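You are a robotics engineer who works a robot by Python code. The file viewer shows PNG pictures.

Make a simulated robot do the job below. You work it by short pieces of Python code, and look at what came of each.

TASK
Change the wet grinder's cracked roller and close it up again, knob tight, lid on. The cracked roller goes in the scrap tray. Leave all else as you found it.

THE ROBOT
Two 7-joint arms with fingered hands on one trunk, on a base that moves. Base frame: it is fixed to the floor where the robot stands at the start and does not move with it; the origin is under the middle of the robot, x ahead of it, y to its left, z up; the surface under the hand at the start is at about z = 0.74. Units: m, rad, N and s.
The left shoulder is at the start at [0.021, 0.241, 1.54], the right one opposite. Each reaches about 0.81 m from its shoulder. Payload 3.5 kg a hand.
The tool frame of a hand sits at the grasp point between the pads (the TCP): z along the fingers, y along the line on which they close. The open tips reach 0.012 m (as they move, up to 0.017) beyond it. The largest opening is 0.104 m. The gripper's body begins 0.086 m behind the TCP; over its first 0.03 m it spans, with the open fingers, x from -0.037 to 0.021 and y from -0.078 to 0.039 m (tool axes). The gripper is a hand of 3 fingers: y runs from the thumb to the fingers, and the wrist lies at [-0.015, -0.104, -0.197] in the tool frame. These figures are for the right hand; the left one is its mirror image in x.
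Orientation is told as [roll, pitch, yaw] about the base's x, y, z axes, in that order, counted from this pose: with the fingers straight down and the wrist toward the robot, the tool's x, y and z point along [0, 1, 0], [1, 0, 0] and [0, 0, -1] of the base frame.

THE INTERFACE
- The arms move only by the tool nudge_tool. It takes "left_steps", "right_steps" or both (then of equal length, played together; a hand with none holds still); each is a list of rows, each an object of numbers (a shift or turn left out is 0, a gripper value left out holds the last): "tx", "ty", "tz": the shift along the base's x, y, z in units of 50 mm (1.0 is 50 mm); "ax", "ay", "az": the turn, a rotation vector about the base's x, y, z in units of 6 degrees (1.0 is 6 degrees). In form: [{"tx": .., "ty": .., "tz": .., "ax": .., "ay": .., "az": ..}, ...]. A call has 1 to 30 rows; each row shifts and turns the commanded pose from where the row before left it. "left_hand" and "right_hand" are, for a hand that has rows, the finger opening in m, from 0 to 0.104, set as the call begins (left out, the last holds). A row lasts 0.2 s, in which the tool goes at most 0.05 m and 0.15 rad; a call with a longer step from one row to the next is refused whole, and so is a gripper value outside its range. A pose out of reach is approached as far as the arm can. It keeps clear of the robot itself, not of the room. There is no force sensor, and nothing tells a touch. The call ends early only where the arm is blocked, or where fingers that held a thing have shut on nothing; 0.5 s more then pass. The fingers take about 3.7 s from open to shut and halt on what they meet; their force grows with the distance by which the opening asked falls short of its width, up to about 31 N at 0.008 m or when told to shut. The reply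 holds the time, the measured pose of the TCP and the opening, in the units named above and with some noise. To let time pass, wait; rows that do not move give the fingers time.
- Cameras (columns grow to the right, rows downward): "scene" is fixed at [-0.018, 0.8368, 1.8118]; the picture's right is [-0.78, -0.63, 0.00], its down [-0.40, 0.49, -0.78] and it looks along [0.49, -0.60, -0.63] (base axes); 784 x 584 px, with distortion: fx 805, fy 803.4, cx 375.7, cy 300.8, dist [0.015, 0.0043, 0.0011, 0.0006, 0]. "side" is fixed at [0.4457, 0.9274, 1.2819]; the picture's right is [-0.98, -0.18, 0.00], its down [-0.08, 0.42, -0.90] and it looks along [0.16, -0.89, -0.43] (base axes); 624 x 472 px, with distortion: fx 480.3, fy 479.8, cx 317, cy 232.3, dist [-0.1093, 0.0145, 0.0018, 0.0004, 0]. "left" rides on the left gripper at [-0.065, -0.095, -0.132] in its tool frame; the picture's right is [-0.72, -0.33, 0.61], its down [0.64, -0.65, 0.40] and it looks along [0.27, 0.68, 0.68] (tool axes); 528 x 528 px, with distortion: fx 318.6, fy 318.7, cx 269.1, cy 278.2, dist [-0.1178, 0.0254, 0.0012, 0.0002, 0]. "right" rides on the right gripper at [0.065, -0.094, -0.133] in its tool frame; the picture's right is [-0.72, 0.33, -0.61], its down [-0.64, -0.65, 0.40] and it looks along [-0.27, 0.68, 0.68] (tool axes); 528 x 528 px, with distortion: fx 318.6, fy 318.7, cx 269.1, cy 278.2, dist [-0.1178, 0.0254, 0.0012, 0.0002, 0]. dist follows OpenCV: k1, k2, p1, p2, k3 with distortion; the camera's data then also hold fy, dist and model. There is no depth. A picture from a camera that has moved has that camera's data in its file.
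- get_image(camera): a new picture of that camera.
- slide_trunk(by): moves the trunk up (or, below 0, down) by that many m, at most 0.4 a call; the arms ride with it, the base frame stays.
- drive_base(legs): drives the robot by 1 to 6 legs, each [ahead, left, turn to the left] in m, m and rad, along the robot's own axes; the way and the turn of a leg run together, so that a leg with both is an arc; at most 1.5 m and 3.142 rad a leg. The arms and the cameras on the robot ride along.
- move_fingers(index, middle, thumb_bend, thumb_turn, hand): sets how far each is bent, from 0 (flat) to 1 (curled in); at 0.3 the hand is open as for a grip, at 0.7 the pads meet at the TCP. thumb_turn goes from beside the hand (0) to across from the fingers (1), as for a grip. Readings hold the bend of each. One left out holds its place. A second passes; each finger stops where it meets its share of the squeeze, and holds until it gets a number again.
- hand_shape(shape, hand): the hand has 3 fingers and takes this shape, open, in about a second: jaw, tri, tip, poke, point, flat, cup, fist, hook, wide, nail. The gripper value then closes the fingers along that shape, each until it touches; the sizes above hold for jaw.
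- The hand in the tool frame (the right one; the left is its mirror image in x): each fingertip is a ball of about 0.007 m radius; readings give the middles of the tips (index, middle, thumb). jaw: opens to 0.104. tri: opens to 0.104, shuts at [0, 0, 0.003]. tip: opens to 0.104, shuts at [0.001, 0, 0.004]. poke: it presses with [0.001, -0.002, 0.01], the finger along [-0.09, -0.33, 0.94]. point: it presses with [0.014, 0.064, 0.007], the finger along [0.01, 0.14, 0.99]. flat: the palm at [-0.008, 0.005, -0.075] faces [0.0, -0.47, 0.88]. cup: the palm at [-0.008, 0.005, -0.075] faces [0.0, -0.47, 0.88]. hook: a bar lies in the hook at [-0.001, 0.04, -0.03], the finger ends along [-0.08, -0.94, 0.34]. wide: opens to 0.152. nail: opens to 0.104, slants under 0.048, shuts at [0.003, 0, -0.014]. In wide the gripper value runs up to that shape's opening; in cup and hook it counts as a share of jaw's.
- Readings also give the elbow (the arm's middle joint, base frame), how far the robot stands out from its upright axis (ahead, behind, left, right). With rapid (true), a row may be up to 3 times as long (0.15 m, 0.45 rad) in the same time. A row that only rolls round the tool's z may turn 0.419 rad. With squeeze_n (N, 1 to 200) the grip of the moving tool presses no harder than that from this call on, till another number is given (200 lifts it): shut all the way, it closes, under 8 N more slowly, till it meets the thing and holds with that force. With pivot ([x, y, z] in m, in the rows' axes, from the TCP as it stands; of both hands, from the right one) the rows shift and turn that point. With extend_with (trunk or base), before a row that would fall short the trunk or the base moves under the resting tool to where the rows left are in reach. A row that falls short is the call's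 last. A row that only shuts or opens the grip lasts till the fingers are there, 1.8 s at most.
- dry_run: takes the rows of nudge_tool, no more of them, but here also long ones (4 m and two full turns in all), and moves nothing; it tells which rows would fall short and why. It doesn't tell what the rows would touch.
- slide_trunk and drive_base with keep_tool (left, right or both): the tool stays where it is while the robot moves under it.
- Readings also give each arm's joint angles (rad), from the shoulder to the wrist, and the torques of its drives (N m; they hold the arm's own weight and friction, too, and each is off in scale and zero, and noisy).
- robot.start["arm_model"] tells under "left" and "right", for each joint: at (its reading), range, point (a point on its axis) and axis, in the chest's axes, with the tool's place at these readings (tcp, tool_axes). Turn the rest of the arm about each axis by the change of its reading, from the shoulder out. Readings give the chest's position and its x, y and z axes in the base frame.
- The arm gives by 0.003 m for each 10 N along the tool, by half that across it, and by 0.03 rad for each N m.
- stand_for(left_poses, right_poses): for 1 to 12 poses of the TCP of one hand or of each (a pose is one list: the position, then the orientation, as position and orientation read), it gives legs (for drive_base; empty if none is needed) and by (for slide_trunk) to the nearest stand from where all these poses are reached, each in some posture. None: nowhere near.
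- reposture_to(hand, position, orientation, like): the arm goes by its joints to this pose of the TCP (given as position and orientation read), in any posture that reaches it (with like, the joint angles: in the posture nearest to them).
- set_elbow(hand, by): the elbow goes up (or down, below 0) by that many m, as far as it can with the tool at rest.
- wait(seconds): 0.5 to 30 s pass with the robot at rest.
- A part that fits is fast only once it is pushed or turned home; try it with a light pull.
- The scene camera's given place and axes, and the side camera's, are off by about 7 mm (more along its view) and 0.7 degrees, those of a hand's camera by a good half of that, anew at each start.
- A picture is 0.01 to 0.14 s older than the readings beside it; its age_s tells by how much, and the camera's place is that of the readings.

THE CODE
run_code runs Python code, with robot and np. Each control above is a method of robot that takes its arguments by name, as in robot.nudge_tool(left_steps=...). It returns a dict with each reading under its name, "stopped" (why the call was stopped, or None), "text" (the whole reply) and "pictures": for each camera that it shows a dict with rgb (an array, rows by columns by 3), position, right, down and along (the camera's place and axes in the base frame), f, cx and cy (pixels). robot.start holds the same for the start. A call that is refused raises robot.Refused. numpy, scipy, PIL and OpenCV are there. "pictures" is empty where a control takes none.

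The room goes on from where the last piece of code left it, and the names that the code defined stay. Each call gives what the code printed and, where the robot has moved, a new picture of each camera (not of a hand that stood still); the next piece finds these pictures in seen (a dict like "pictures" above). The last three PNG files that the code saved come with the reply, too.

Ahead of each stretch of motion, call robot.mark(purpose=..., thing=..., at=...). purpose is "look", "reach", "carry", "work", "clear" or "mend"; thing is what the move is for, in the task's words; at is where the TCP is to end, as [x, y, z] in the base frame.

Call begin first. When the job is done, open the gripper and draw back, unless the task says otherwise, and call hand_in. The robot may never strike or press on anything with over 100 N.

Request:
begin()

```text
The code runs in /workdir/runs/start0.
time_s: 0.0
left_position: [0.2829, -0.0217, 1.0868]
left_orientation: [-0.001, 0.001, 0.001]
left_opening: 0.1037
left_shape: jaw
left_bend: [0.3, 0.3, 0.3, 0.97]
left_fingertips: [[-0.0059, 0.0575, 0.003], [0.0118, 0.0591, 0.0037], [0.0, -0.0593, 0.0026]]
left_joint angles: [0.113, 0.105, -1.133, 1.88, -0.438, -1.546, 1.098]
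left_joint torques: [4.65, -4.06, 0.87, 4.05, -0.48, 0.32, -0.04]
left_elbow: [0.0652, 0.2445, 1.2376]
right_position: [0.3918, -0.4179, 1.0837]
right_orientation: [-0.002, 0.001, 0.001]
right_opening: 0.1036
right_shape: jaw
right_bend: [0.3, 0.3, 0.3, 0.97]
right_fingertips: [[0.0063, 0.0581, 0.0028], [-0.0109, 0.0587, 0.0039], [-0.001, -0.0587, 0.0019]]
right_joint angles: [-0.168, 0.843, -0.093, 1.738, 0.653, -0.815, 0.257]
right_joint torques: [4.54, 11.6, 5.12, 3.72, -0.01, 0.4, -0.06]
right_elbow: [0.0146, -0.4621, 1.3353]
trunk travel left (down, up): [-0.634, 0.12]
robot x, y, heading: [0.0031, 0.0001, 0.002]
stands out: [0.468, 0.24, 0.313, 0.534]
chest position: [0.0019, -0.0, 1.5413]
chest axes: [[1.0, 0.0, -0.0031], [0.0, 1.0, 0.0], [0.0031, 0.0, 1.0]]
at 0 s; pictures: scene, right, left, side
```

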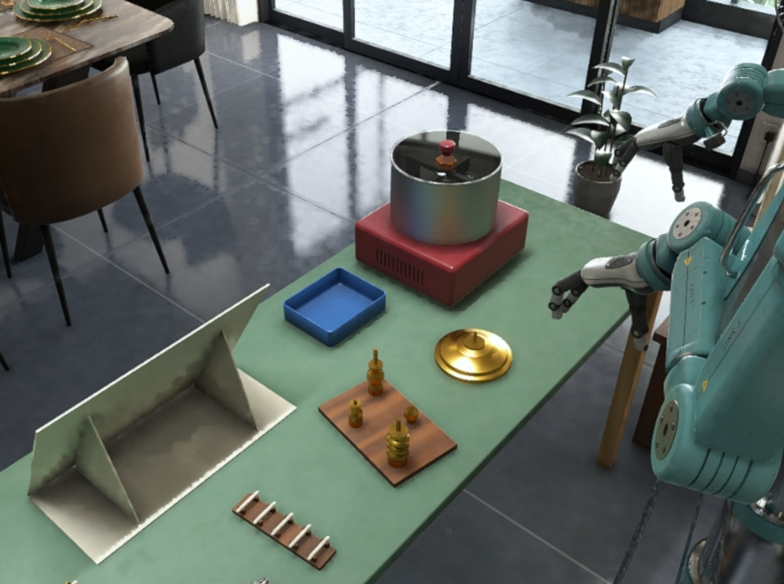

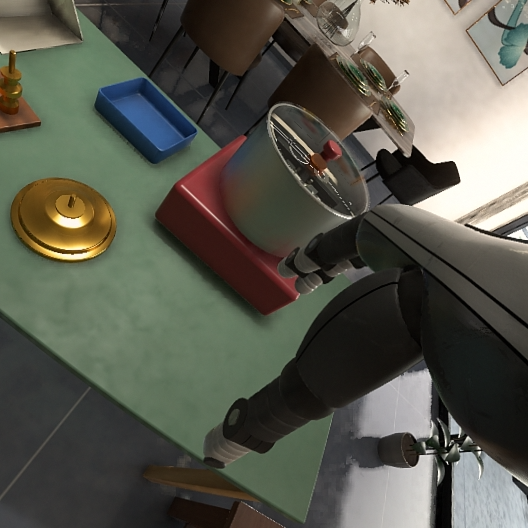

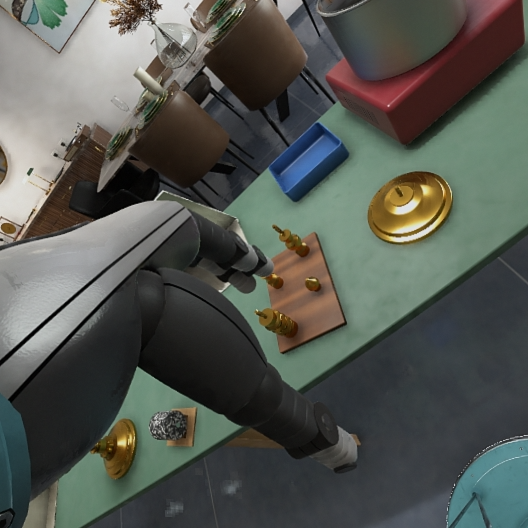

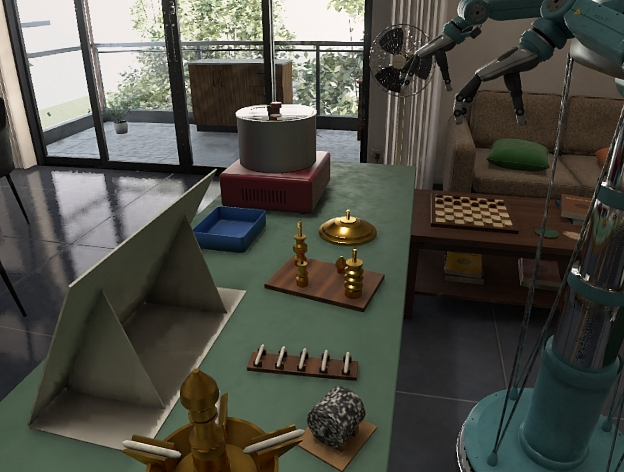

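```python
import numpy as np, cv2
from PIL import Image
print(robot.start.keys())
P=robot.start['pictures']
for k,v in P.items():
    print(k,{a:(b if a!='rgb' else b.shape) for a,b in v.items()})
print(robot.start['arm_model'])
def crop(p,box,s,name):
    im=Image.fromarray(np.asarray(p['rgb']).astype(np.uint8)).crop(box)
    im=im.resize((int(im.width*s),int(im.height*s)),Image.BICUBIC); im.save(name)
crop(P['scene'],(340,110,550,320),5,'a.png')
crop(P['right'],(200,80,400,280),5,'b.png')
crop(P['side'],(200,80,350,230),6,'c.png')
```

```text
dict_keys(['stopped', 'text', 'time_s', 'left_position', 'left_orientation', 'left_opening', 'left_shape', 'left_bend', 'left_fingertips', 'left_joint angles', 'left_joint torques', 'left_elbow', 'right_position', 'right_orientation', 'right_opening', 'right_shape', 'right_bend', 'right_fingertips', 'right_joint angles', 'right_joint torques', 'right_elbow', 'trunk travel left (down, up)', 'robot x, y, heading', 'stands out', 'chest position', 'chest axes', 'pictures', 'arm_model'])
scene {'position': array([-0.018 ,  0.8368,  1.8118]), 'right': array([-0.7788, -0.6273,  0.    ]), 'down': array([-0.3953,  0.4907, -0.7765]), 'along': array([ 0.4871, -0.6047, -0.6302]), 'f': 805.0, 'cx': 375.7, 'cy': 300.8, 'fy': 803.4, 'dist': array([0.015 , 0.0043, 0.0011, 0.0006, 0.    ]), 'model': 'radial', 'age_s': 0.1, 'rgb': (584, 784, 3)}
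right {'position': array([ 0.2964, -0.3531,  1.2155]), 'right': array([ 0.3279, -0.7182,  0.6138]), 'down': array([-0.6524, -0.6421, -0.4027]), 'along': array([ 0.6833, -0.2683, -0.6791]), 'f': 318.6, 'cx': 269.1, 'cy': 278.2, 'fy': 318.7, 'dist': array([-0.1178,  0.0254,  0.0012,  0.0002,  0.    ]), 'model': 'radial', 'age_s': 0.101, 'rgb': (528, 528, 3)}
left {'position': array([ 0.1892, -0.0872,  1.2185]), 'right': array([-0.3273, -0.7191, -0.613 ]), 'down': array([-0.6522,  0.6413, -0.4042]), 'along': array([ 0.6838,  0.2675, -0.6789]), 'f': 318.6, 'cx': 269.1, 'cy': 278.2, 'fy': 318.7, 'dist': array([-0.1178,  0.0254,  0.0012,  0.0002,  0.    ]), 'model': 'radial', 'age_s': 0.088, 'rgb': (528, 528, 3)}
side {'position': array([0.4457, 0.9274, 1.2819]), 'right': array([-0.9833, -0.1822,  0.    ]), 'down': array([-0.0786,  0.4244, -0.9021]), 'along': array([ 0.1643, -0.887 , -0.4316]), 'f': 480.3, 'cx': 317.0, 'cy': 232.3, 'fy': 479.8, 'dist': array([-0.1093,  0.0145,  0.0018,  0.0004,  0.    ]), 'model': 'radial', 'age_s': 0.081, 'rgb': (472, 624, 3)}
{'left': {'at': [0.1131, 0.10507, -1.13342, 1.87972, -0.43825, -1.54671, 1.09799], 'range': [[-1.15192, 2.96706], [-0.40143, 2.56563], [-2.56563, 2.56563], [0.03491, 2.51327], [-2.86234, 2.86234], [-2.00713, 2.00713], [-3.00197, 3.00197]], 'point': [[0.02, 0.1735, 0.0], [0.02, 0.2405, 0.0], [0.0301, 0.25, -0.0894], [0.0662, 0.2462, -0.2994], [0.1067, 0.162, -0.304], [0.178, -0.0065, -0.2555], [0.2113, -0.0066, -0.2993]], 'axis': [[0.0, -1.0, 0.0], [0.9936, 0.0, 0.1128], [-0.1122, -0.1048, 0.9881], [-0.8951, -0.4213, -0.1463], [-0.3771, 0.8901, -0.2561], [-0.7094, -0.4553, -0.538], [-0.6043, 0.0002, 0.7967]], 'slides': [False, False, False, False, False, False, False], 'tcp': [0.2831, -0.0217, -0.4524], 'tool_axes': [[0.0001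, 1.0, -0.0001], [1.0, -0.0001, 0.0032], [0.0032, -0.0001, -1.0]]}, 'right': {'at': [-0.16773, 0.84334, -0.09285, 1.73835, 0.65223, -0.81472, 0.25656], 'range': [[-1.15192, 2.96706], [-0.40143, 2.56563], [-2.56563, 2.56563], [0.03491, 2.51327], [-2.86234, 2.86234], [-2.00713, 2.00713], [-3.00197, 3.00197]], 'point': [[0.02, -0.1735, 0.0], [0.02, -0.2405, 0.0], [0.01, -0.3081, -0.0593], [0.0144, -0.464, -0.2045], [0.1028, -0.4684, -0.235], [0.2874, -0.4333, -0.2581], [0.3206, -0.4333, -0.3019]], 'axis': [[0.0, -1.0, 0.0], [-0.986, 0.0, 0.167], [-0.111, -0.7469, -0.6556], [0.2156, -0.6621, 0.7178], [0.9751, 0.1854, -0.1219], [0.2031, -0.9669, 0.1543], [0.6041, -0.0002, -0.7969]], 'slides': [False, False, False, False, False, False, False], 'tcp': [0.3923, -0.4183, -0.4551], 'tool_axes': [[-0.0009, 1.0, -0.001], [1.0, 0.0009, 0.0029], [0.0029, -0.001, -1.0]]}}
at 0 s; pictures: a.png, b.png, c.png
```

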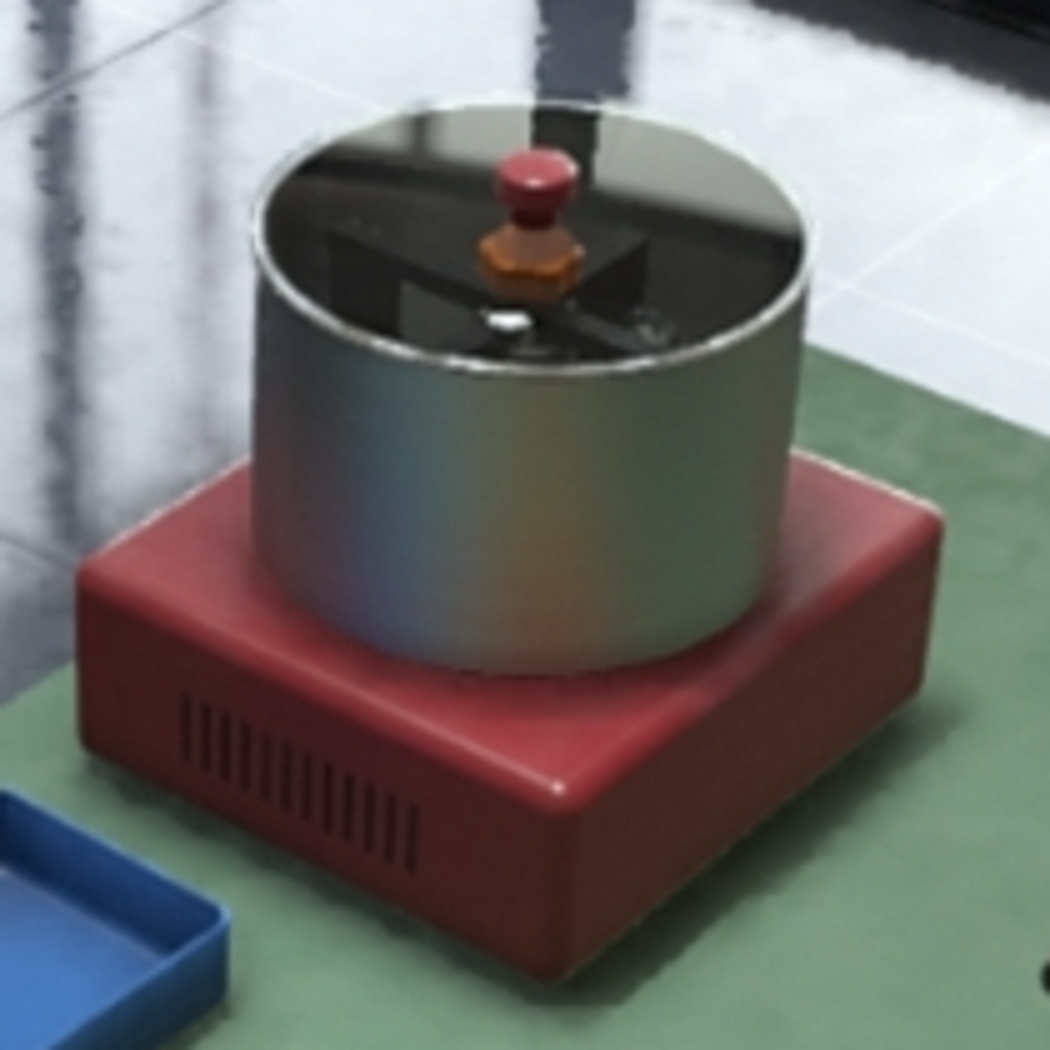

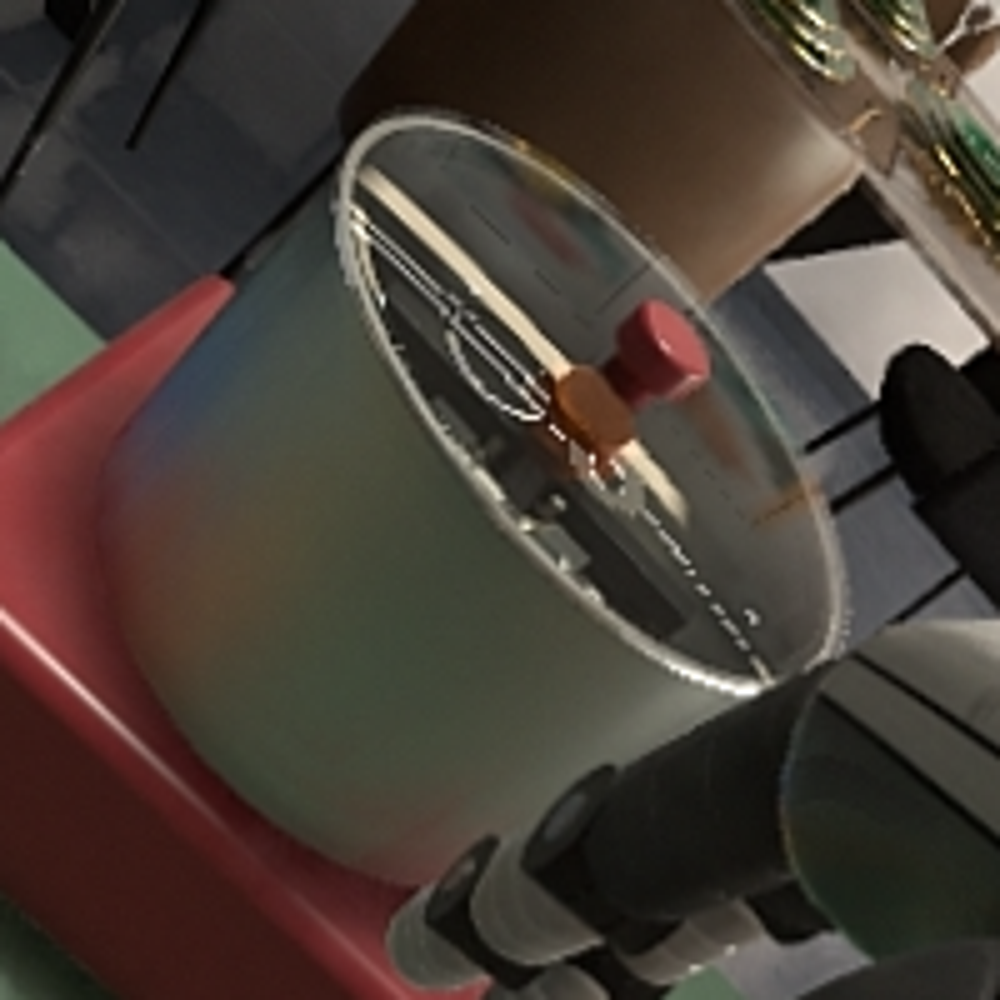

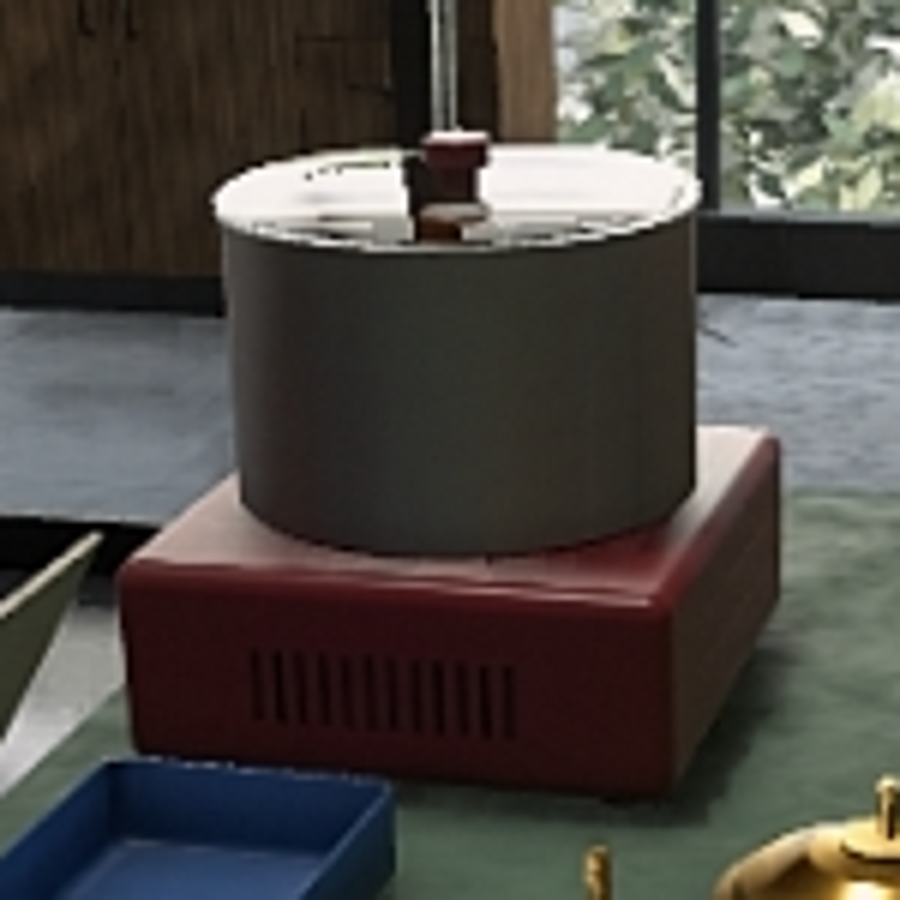

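```python
from scipy.spatial.transform import Rotation as Rot
from scipy.optimize import least_squares
def K(p): return np.array([[p['f'],0,p['cx']],[0,p['fy'],p['cy']],[0,0,1.]])
def RC(p): return np.array([p['right'],p['down'],p['along']],float)
def ray(p,uv):
    n=cv2.undistortPointsIter(np.array([[uv]],float),K(p),np.array(p['dist'],float),None,None,(3,50,1e-9))[0,0]
    d=RC(p).T@np.array([n[0],n[1],1]); return np.array(p['position'],float),d/np.linalg.norm(d)
def proj(p,X):
    X=np.atleast_2d(X).astype(float); c=(X-p['position'])@RC(p).T
    return cv2.projectPoints(c,np.zeros(3),np.zeros(3),K(p),np.array(p['dist'],float))[0][:,0]
def onz(p,uv,z):
    o,d=ray(p,uv); return o+d*(z-o[2])/d[2]
def tri(*obs):
    A=np.zeros((3,3));b=np.zeros(3)
    for p,uv in obs:
        o,d=ray(p,uv);M=np.eye(3)-np.outer(d,d);A+=M;b+=M@o
    X=np.linalg.solve(A,b)
    return X.round(4),[ (proj(p,X)[0]-uv).round(1) for p,uv in obs]
np.set_printoptions(suppress=True,precision=4,linewidth=150)
print('lid knob top',tri((P['scene'],(340+538/5-.5,110+168/5-.5)),(P['right'],(200+675/5-.5,80+338/5-.5)),(P['side'],(200+456/6-.5,80+136/6-.5))))
print('orange top',tri((P['scene'],(340+531/5-.5,110+250/5-.5)),(P['right'],(200+595/5-.5,80+405/5-.5)),(P['side'],(200+455/6-.5,80+212/6-.5))))
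print('spare',tri((P['left'],(169,425)),(P['side'],(335,418))))
for uv in [(386,291),(339,268),(284,304),(331,333)]: print('tray',onz(P['scene'],uv,0.78))
for uv in [(365,583),(660,290),(500,180),(350,245),(0,470)]: print('table',onz(P['scene'],uv,0.74))
print('brass',onz(P['scene'],(473,357),0.745),onz(P['scene'],(435,357),0.745))
crop(P['side'],(280,365,400,472),8,'a.png')
crop(P['left'],(80,380,220,490),7,'b.png')
crop(P['side'],(80,320,400,472),3,'c.png')
```

```text
lid knob top (array([ 0.8133, -0.426 ,  1.0231]), [array([-1.4, -4.3]), array([-1.4, -0.1]), array([1.7, 2.2])])
orange top (array([ 0.8143, -0.4251,  0.986 ]), [array([-1.6, -4.8]), array([-1.7,  0.1]), array([1.9, 2.3])])
spare (array([0.5089, 0.4527, 0.7693]), [array([0.1, 0.2]), array([-0.3, -0.2])])
tray [ 0.7831 -0.1916  0.78  ]
tray [ 0.9108 -0.1909  0.78  ]
tray [ 0.9176 -0.0288  0.78  ]
tray [ 0.7847 -0.0216  0.78  ]
table [0.4086 0.3325 0.74  ]
table [ 0.3592 -0.6028  0.74  ]
table [ 0.872  -0.7814  0.74  ]
table [ 0.9853 -0.314   0.74  ]
table [1.0181 0.5526 0.74  ]
brass [ 0.5515 -0.1703  0.745 ] [ 0.6087 -0.1242  0.745 ]
at 0 s; pictures: a.png, b.png, c.png
```

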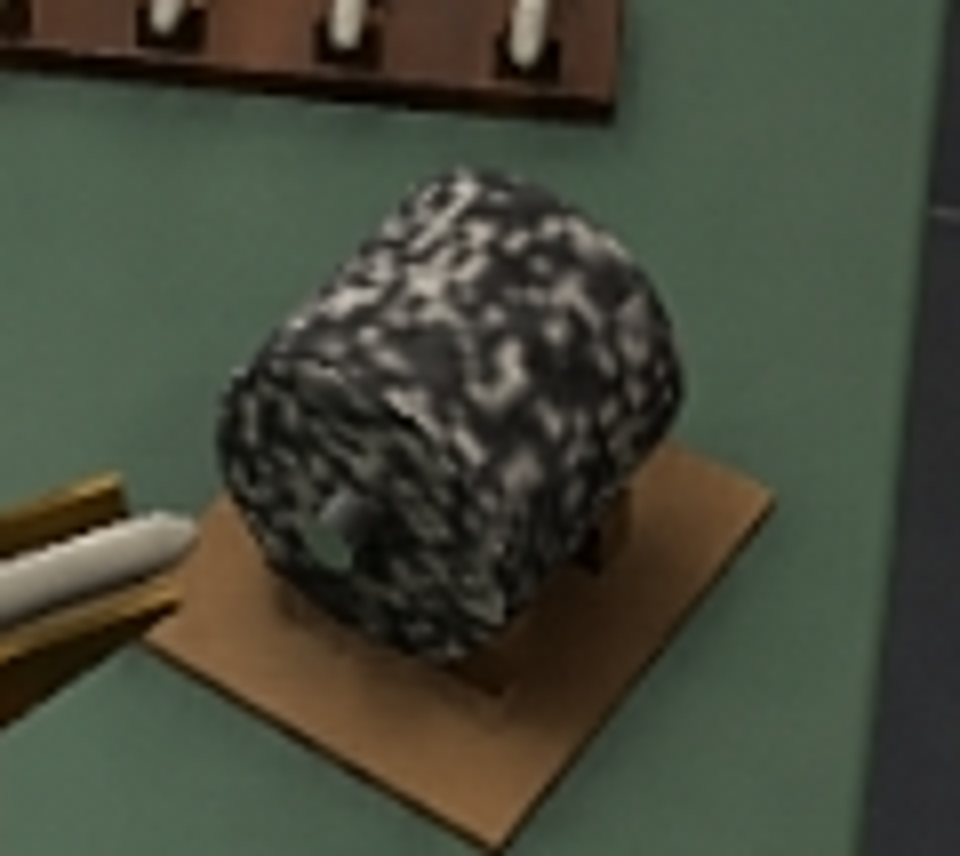

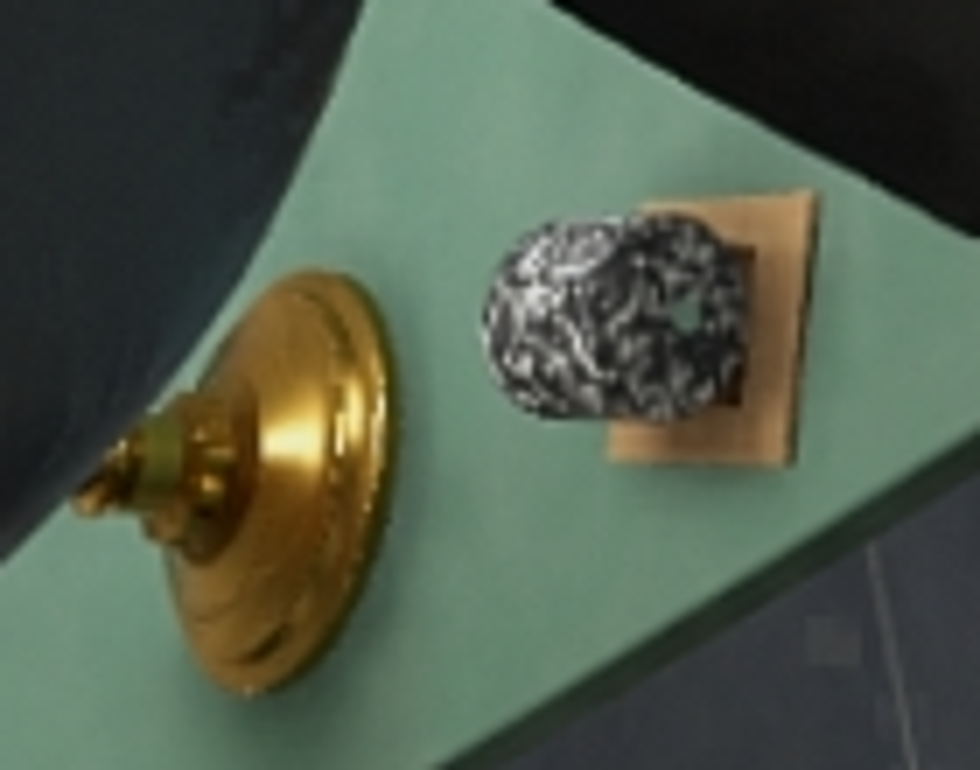

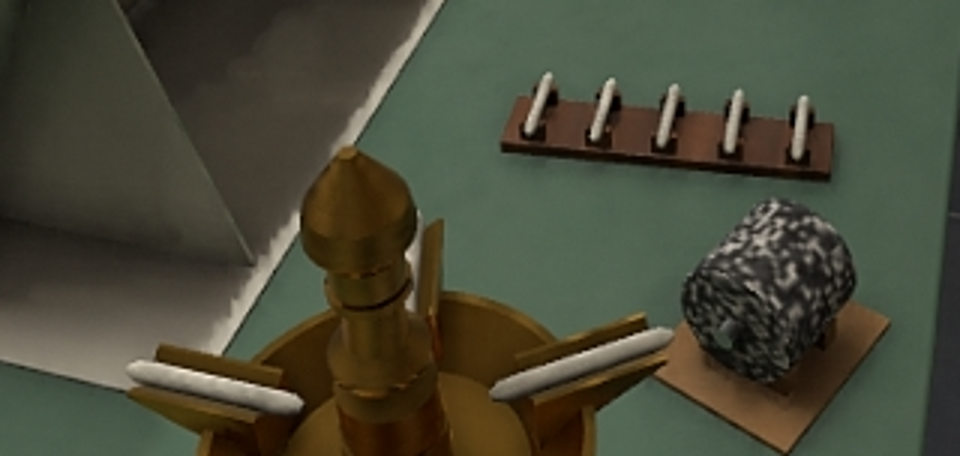

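```python
def ortho(p,z,xr,yr,res,grid=0.1):
    xs=np.arange(xr[1],xr[0],-res); ys=np.arange(yr[1],yr[0],-res)
    X,Y=np.meshgrid(xs,ys,indexing='ij'); W=np.stack([X,Y,np.full_like(X,z)],-1).reshape(-1,3)
    c=(W-p['position'])@RC(p).T
    x=c[:,0]/c[:,2];y=c[:,1]/c[:,2];r2=x*x+y*y;k1,k2,p1,p2,_=p['dist']
    f=1+k1*r2+k2*r2*r2
    u=(x*f+2*p1*x*y+p2*(r2+2*x*x))*p['f']+p['cx']; v=(y*f+p1*(r2+2*y*y)+2*p2*x*y)*p['fy']+p['cy']
    bad=(c[:,2]<=0)|(r2>3); u[bad]=-9;v[bad]=-9
    im=cv2.remap(np.asarray(p['rgb']).astype(np.uint8),u.reshape(X.shape).astype(np.float32),v.reshape(X.shape).astype(np.float32),cv2.INTER_CUBIC)
    if grid:
        ov=im.copy()
        for g in np.arange(np.ceil(xr[0]/grid),np.floor(xr[1]/grid)+1)*grid:
            r=int(round((xr[1]-g)/res)); cv2.line(ov,(0,r),(im.shape[1],r),(255,255,0),1); cv2.putText(im,'%.2f'%g,(0,r-2),0,0.4,(255,255,0),1);cv2.putText(ov,'%.2f'%g,(0,r-2),0,0.4,(255,255,0),1)
        for g in np.arange(np.ceil(yr[0]/grid),np.floor(yr[1]/grid)+1)*grid:
            r=int(round((yr[1]-g)/res)); cv2.line(ov,(r,0),(r,im.shape[0]),(255,255,0),1); cv2.putText(im,'%.2f'%g,(r+2,12),0,0.4,(255,255,0),1);cv2.putText(ov,'%.2f'%g,(r+2,12),0,0.4,(255,255,0),1)
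        im=cv2.addWeighted(im,0.7,ov,0.3,0)
    return im
def save(im,n): Image.fromarray(im).save(n)
save(ortho(P['scene'],0.74,(0.2,1.2),(-1,0.9),0.0016),'a.png')
save(ortho(P['right'],0.74,(0.2,1.2),(-1,0.9),0.0016),'b.png')
save(ortho(P['left'],0.74,(0.2,1.2),(-1,0.9),0.0016),'c.png')
```

```text
at 0 s; pictures: a.png, b.png, c.png
```

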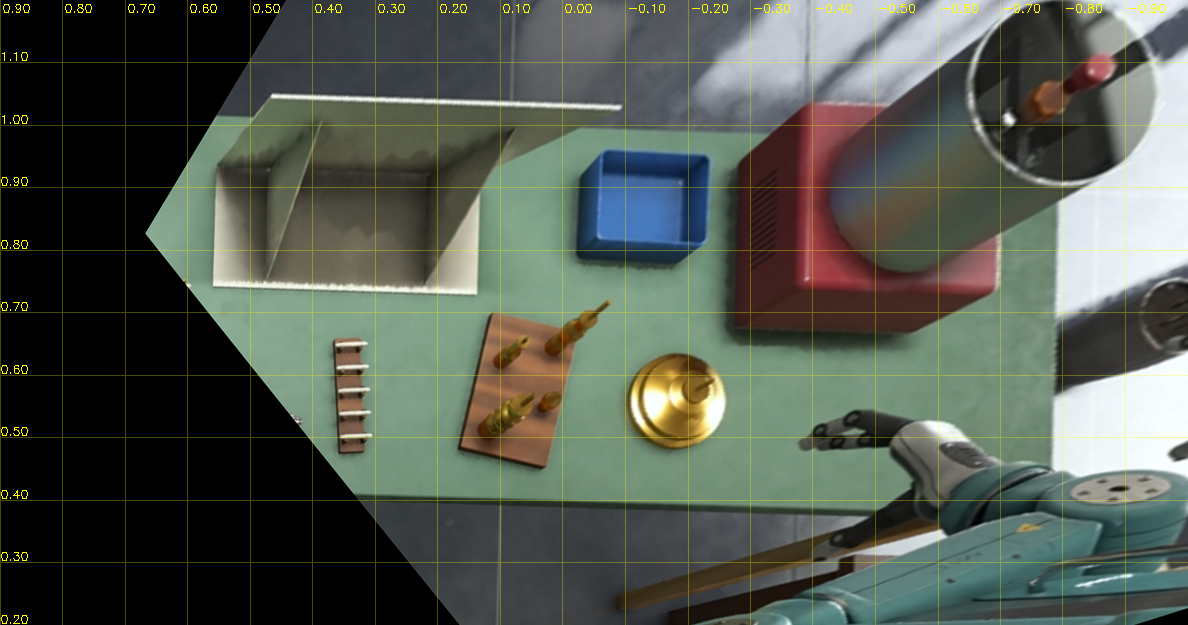

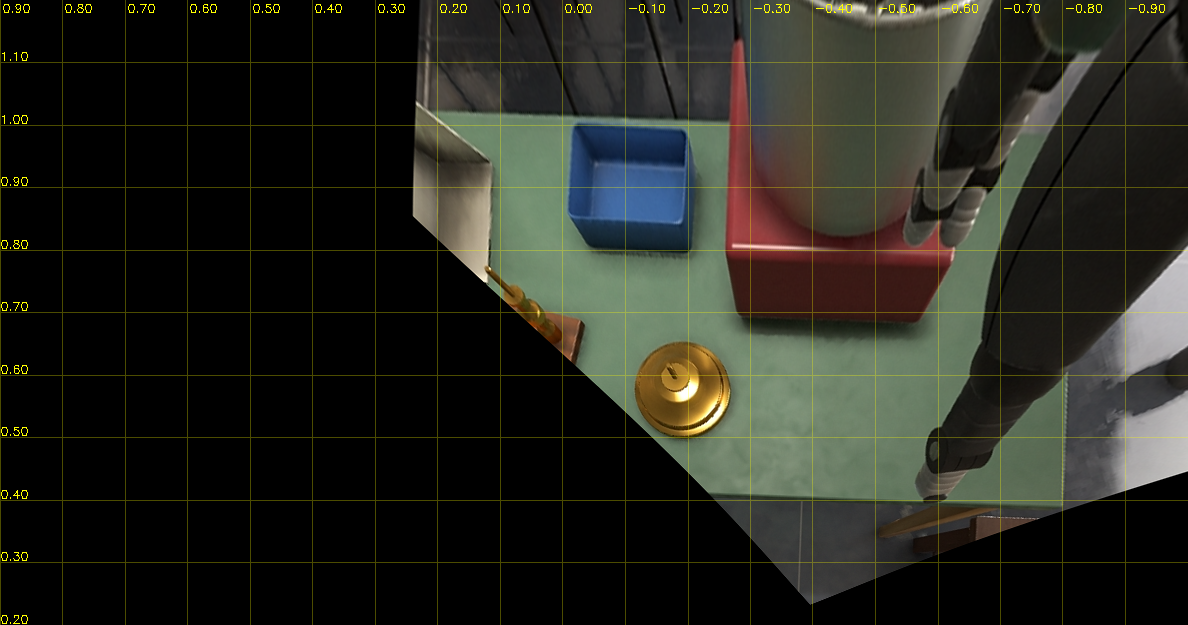

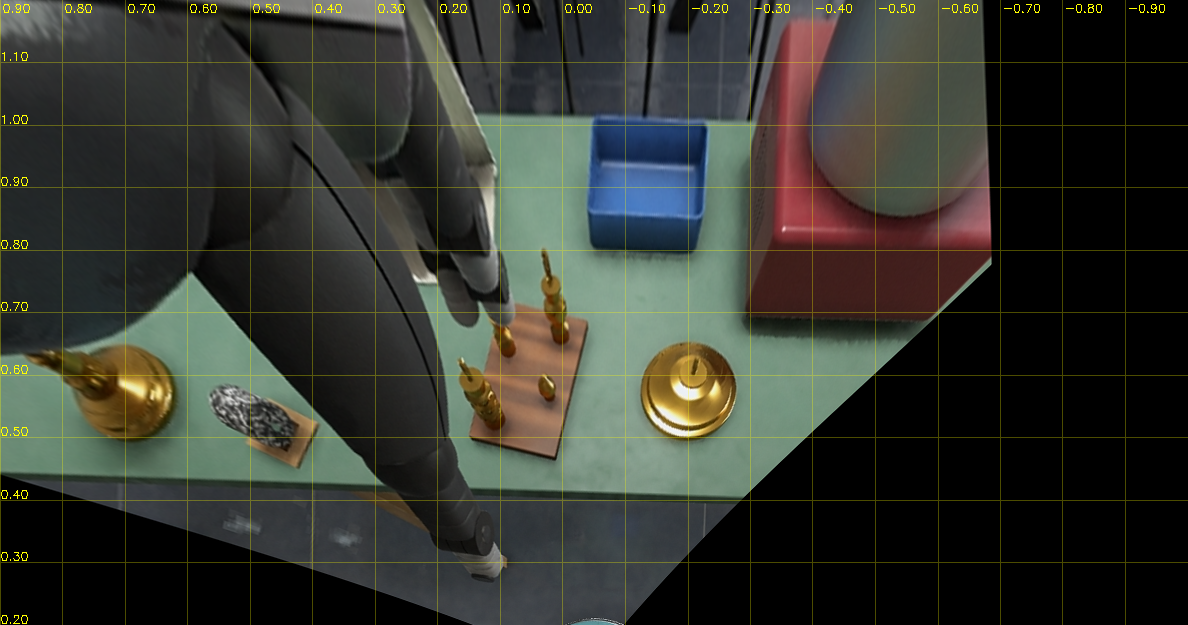

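```python
def cropg(p,box,s,name=None,step=10,pts=None,gamma=1.0):
    rgb=np.asarray(p['rgb']).astype(np.uint8)
    if gamma!=1: rgb=(255*(rgb/255.)**gamma).astype(np.uint8)
    im=Image.fromarray(rgb).crop(box); im=np.array(im.resize((int(im.width*s),int(im.height*s)),Image.BICUBIC))
    for u in range(int(np.ceil(box[0]/step))*step,box[2],step):
        x=int((u-box[0]+.5)*s); cv2.line(im,(x,0),(x,8),(255,255,0),1); cv2.putText(im,str(u),(x-12,20),0,0.4,(255,255,0),1)
        for v in range(int(np.ceil(box[1]/step))*step,box[3],step):
            y=int((v-box[1]+.5)*s); cv2.circle(im,(x,y),1,(255,255,0),-1)
    for v in range(int(np.ceil(box[1]/step))*step,box[3],step):
        y=int((v-box[1]+.5)*s); cv2.line(im,(0,y),(8,y),(255,255,0),1); cv2.putText(im,str(v),(10,y+4),0,0.4,(255,255,0),1)
    if pts is not None:
        for u,v in proj(p,pts):
            if abs(u)<5000 and abs(v)<5000: cv2.circle(im,(int((u-box[0]+.5)*s),int((v-box[1]+.5)*s)),1,(0,255,255),-1)
    if name: save(im,name)
    return im
def px(box,s,x,y): return (box[0]+x/s-.5,box[1]+y/s-.5)
B1=(270,230,530,490);cropg(P['scene'],B1,4,'a.png',20)
B2=(240,60,480,360);cropg(P['left'],B2,4,'b.png',20)
B3=(170,150,420,400);cropg(P['side'],B3,4,'c.png',20);
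```

```text
at 0 s; pictures: a.png, b.png, c.png
```

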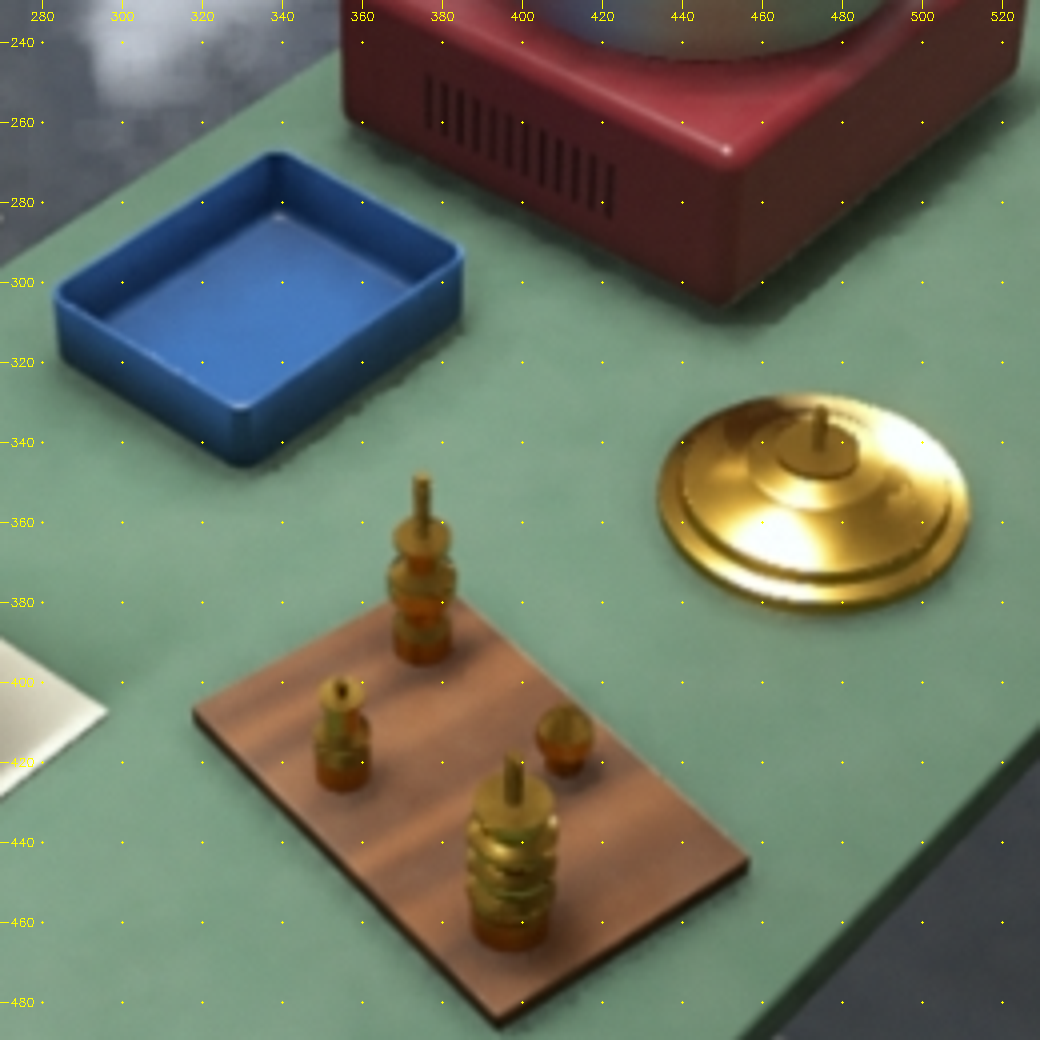

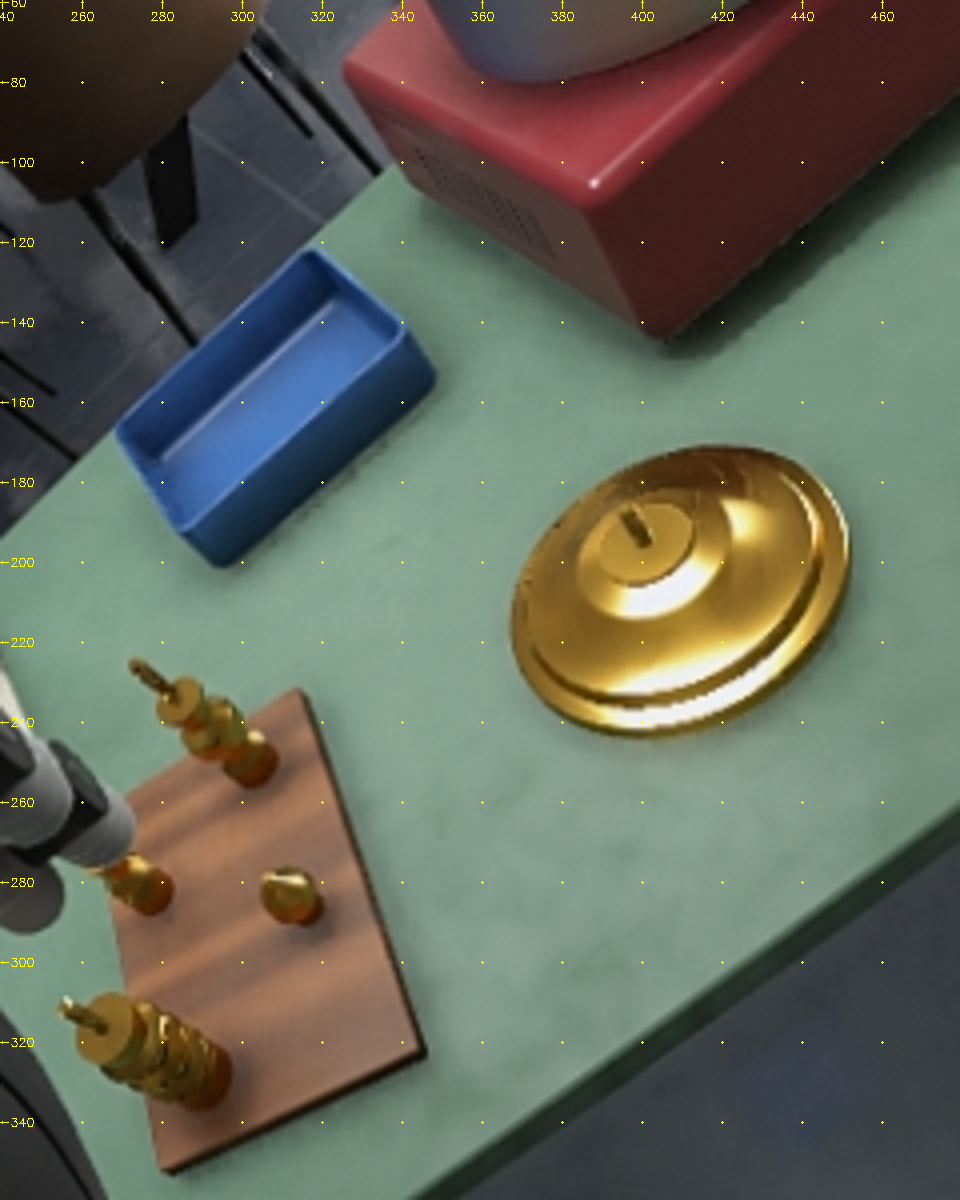

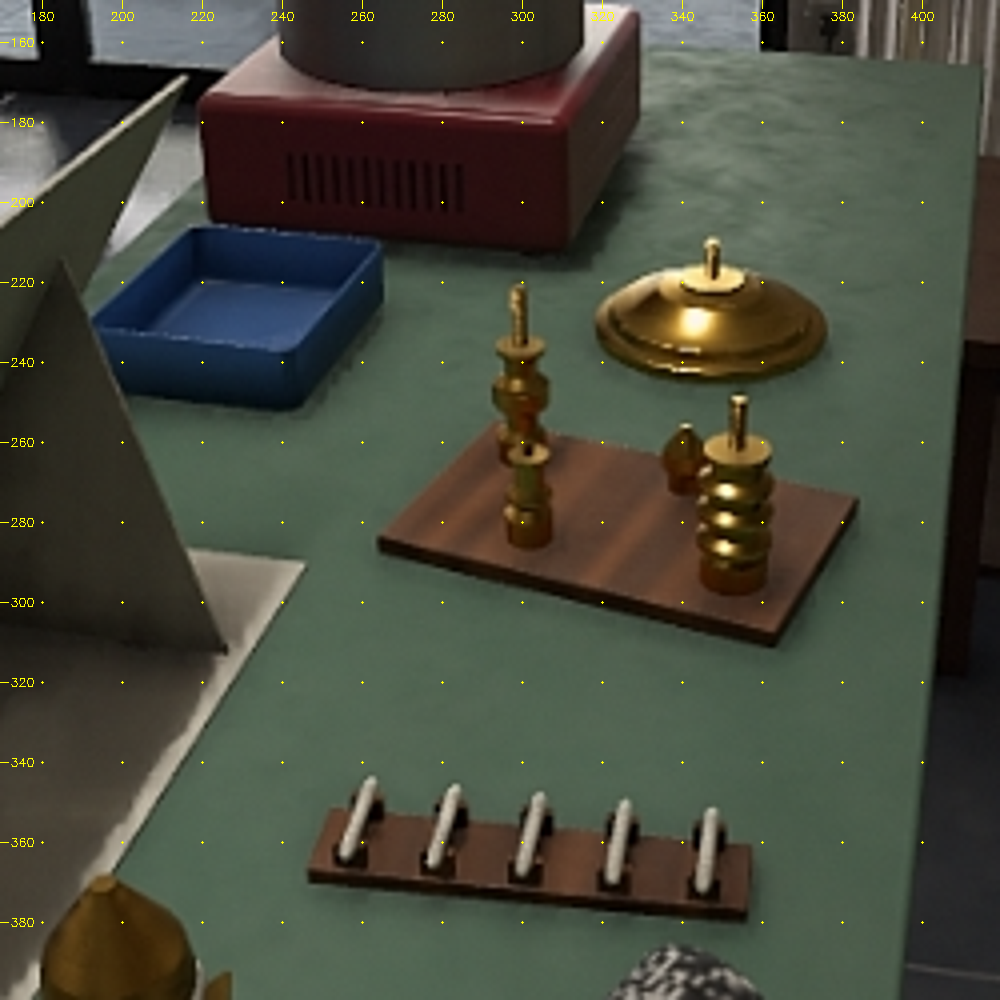

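```python
B4=(0,30,300,330);cropg(P['right'],B4,4,'a.png',20)
def Rtool(o): return Rot.from_euler('xyz',o).as_matrix()@np.array([[0,1,0],[1,0,0],[0,0,-1.]])
def tips(r,h): return np.array(r[h+'_position'])+np.array(r[h+'_fingertips'])@Rtool(r[h+'_orientation']).T
T=np.vstack([tips(robot.start,'left'),tips(robot.start,'right')])
B5=(530,140,720,360);cropg(P['scene'],B5,5,'b.png',20,pts=T)
B6=(390,50,540,140);cropg(P['side'],B6,7,'c.png',20,pts=T,gamma=0.7);
```

```text
at 0 s; pictures: a.png, b.png, c.png
```

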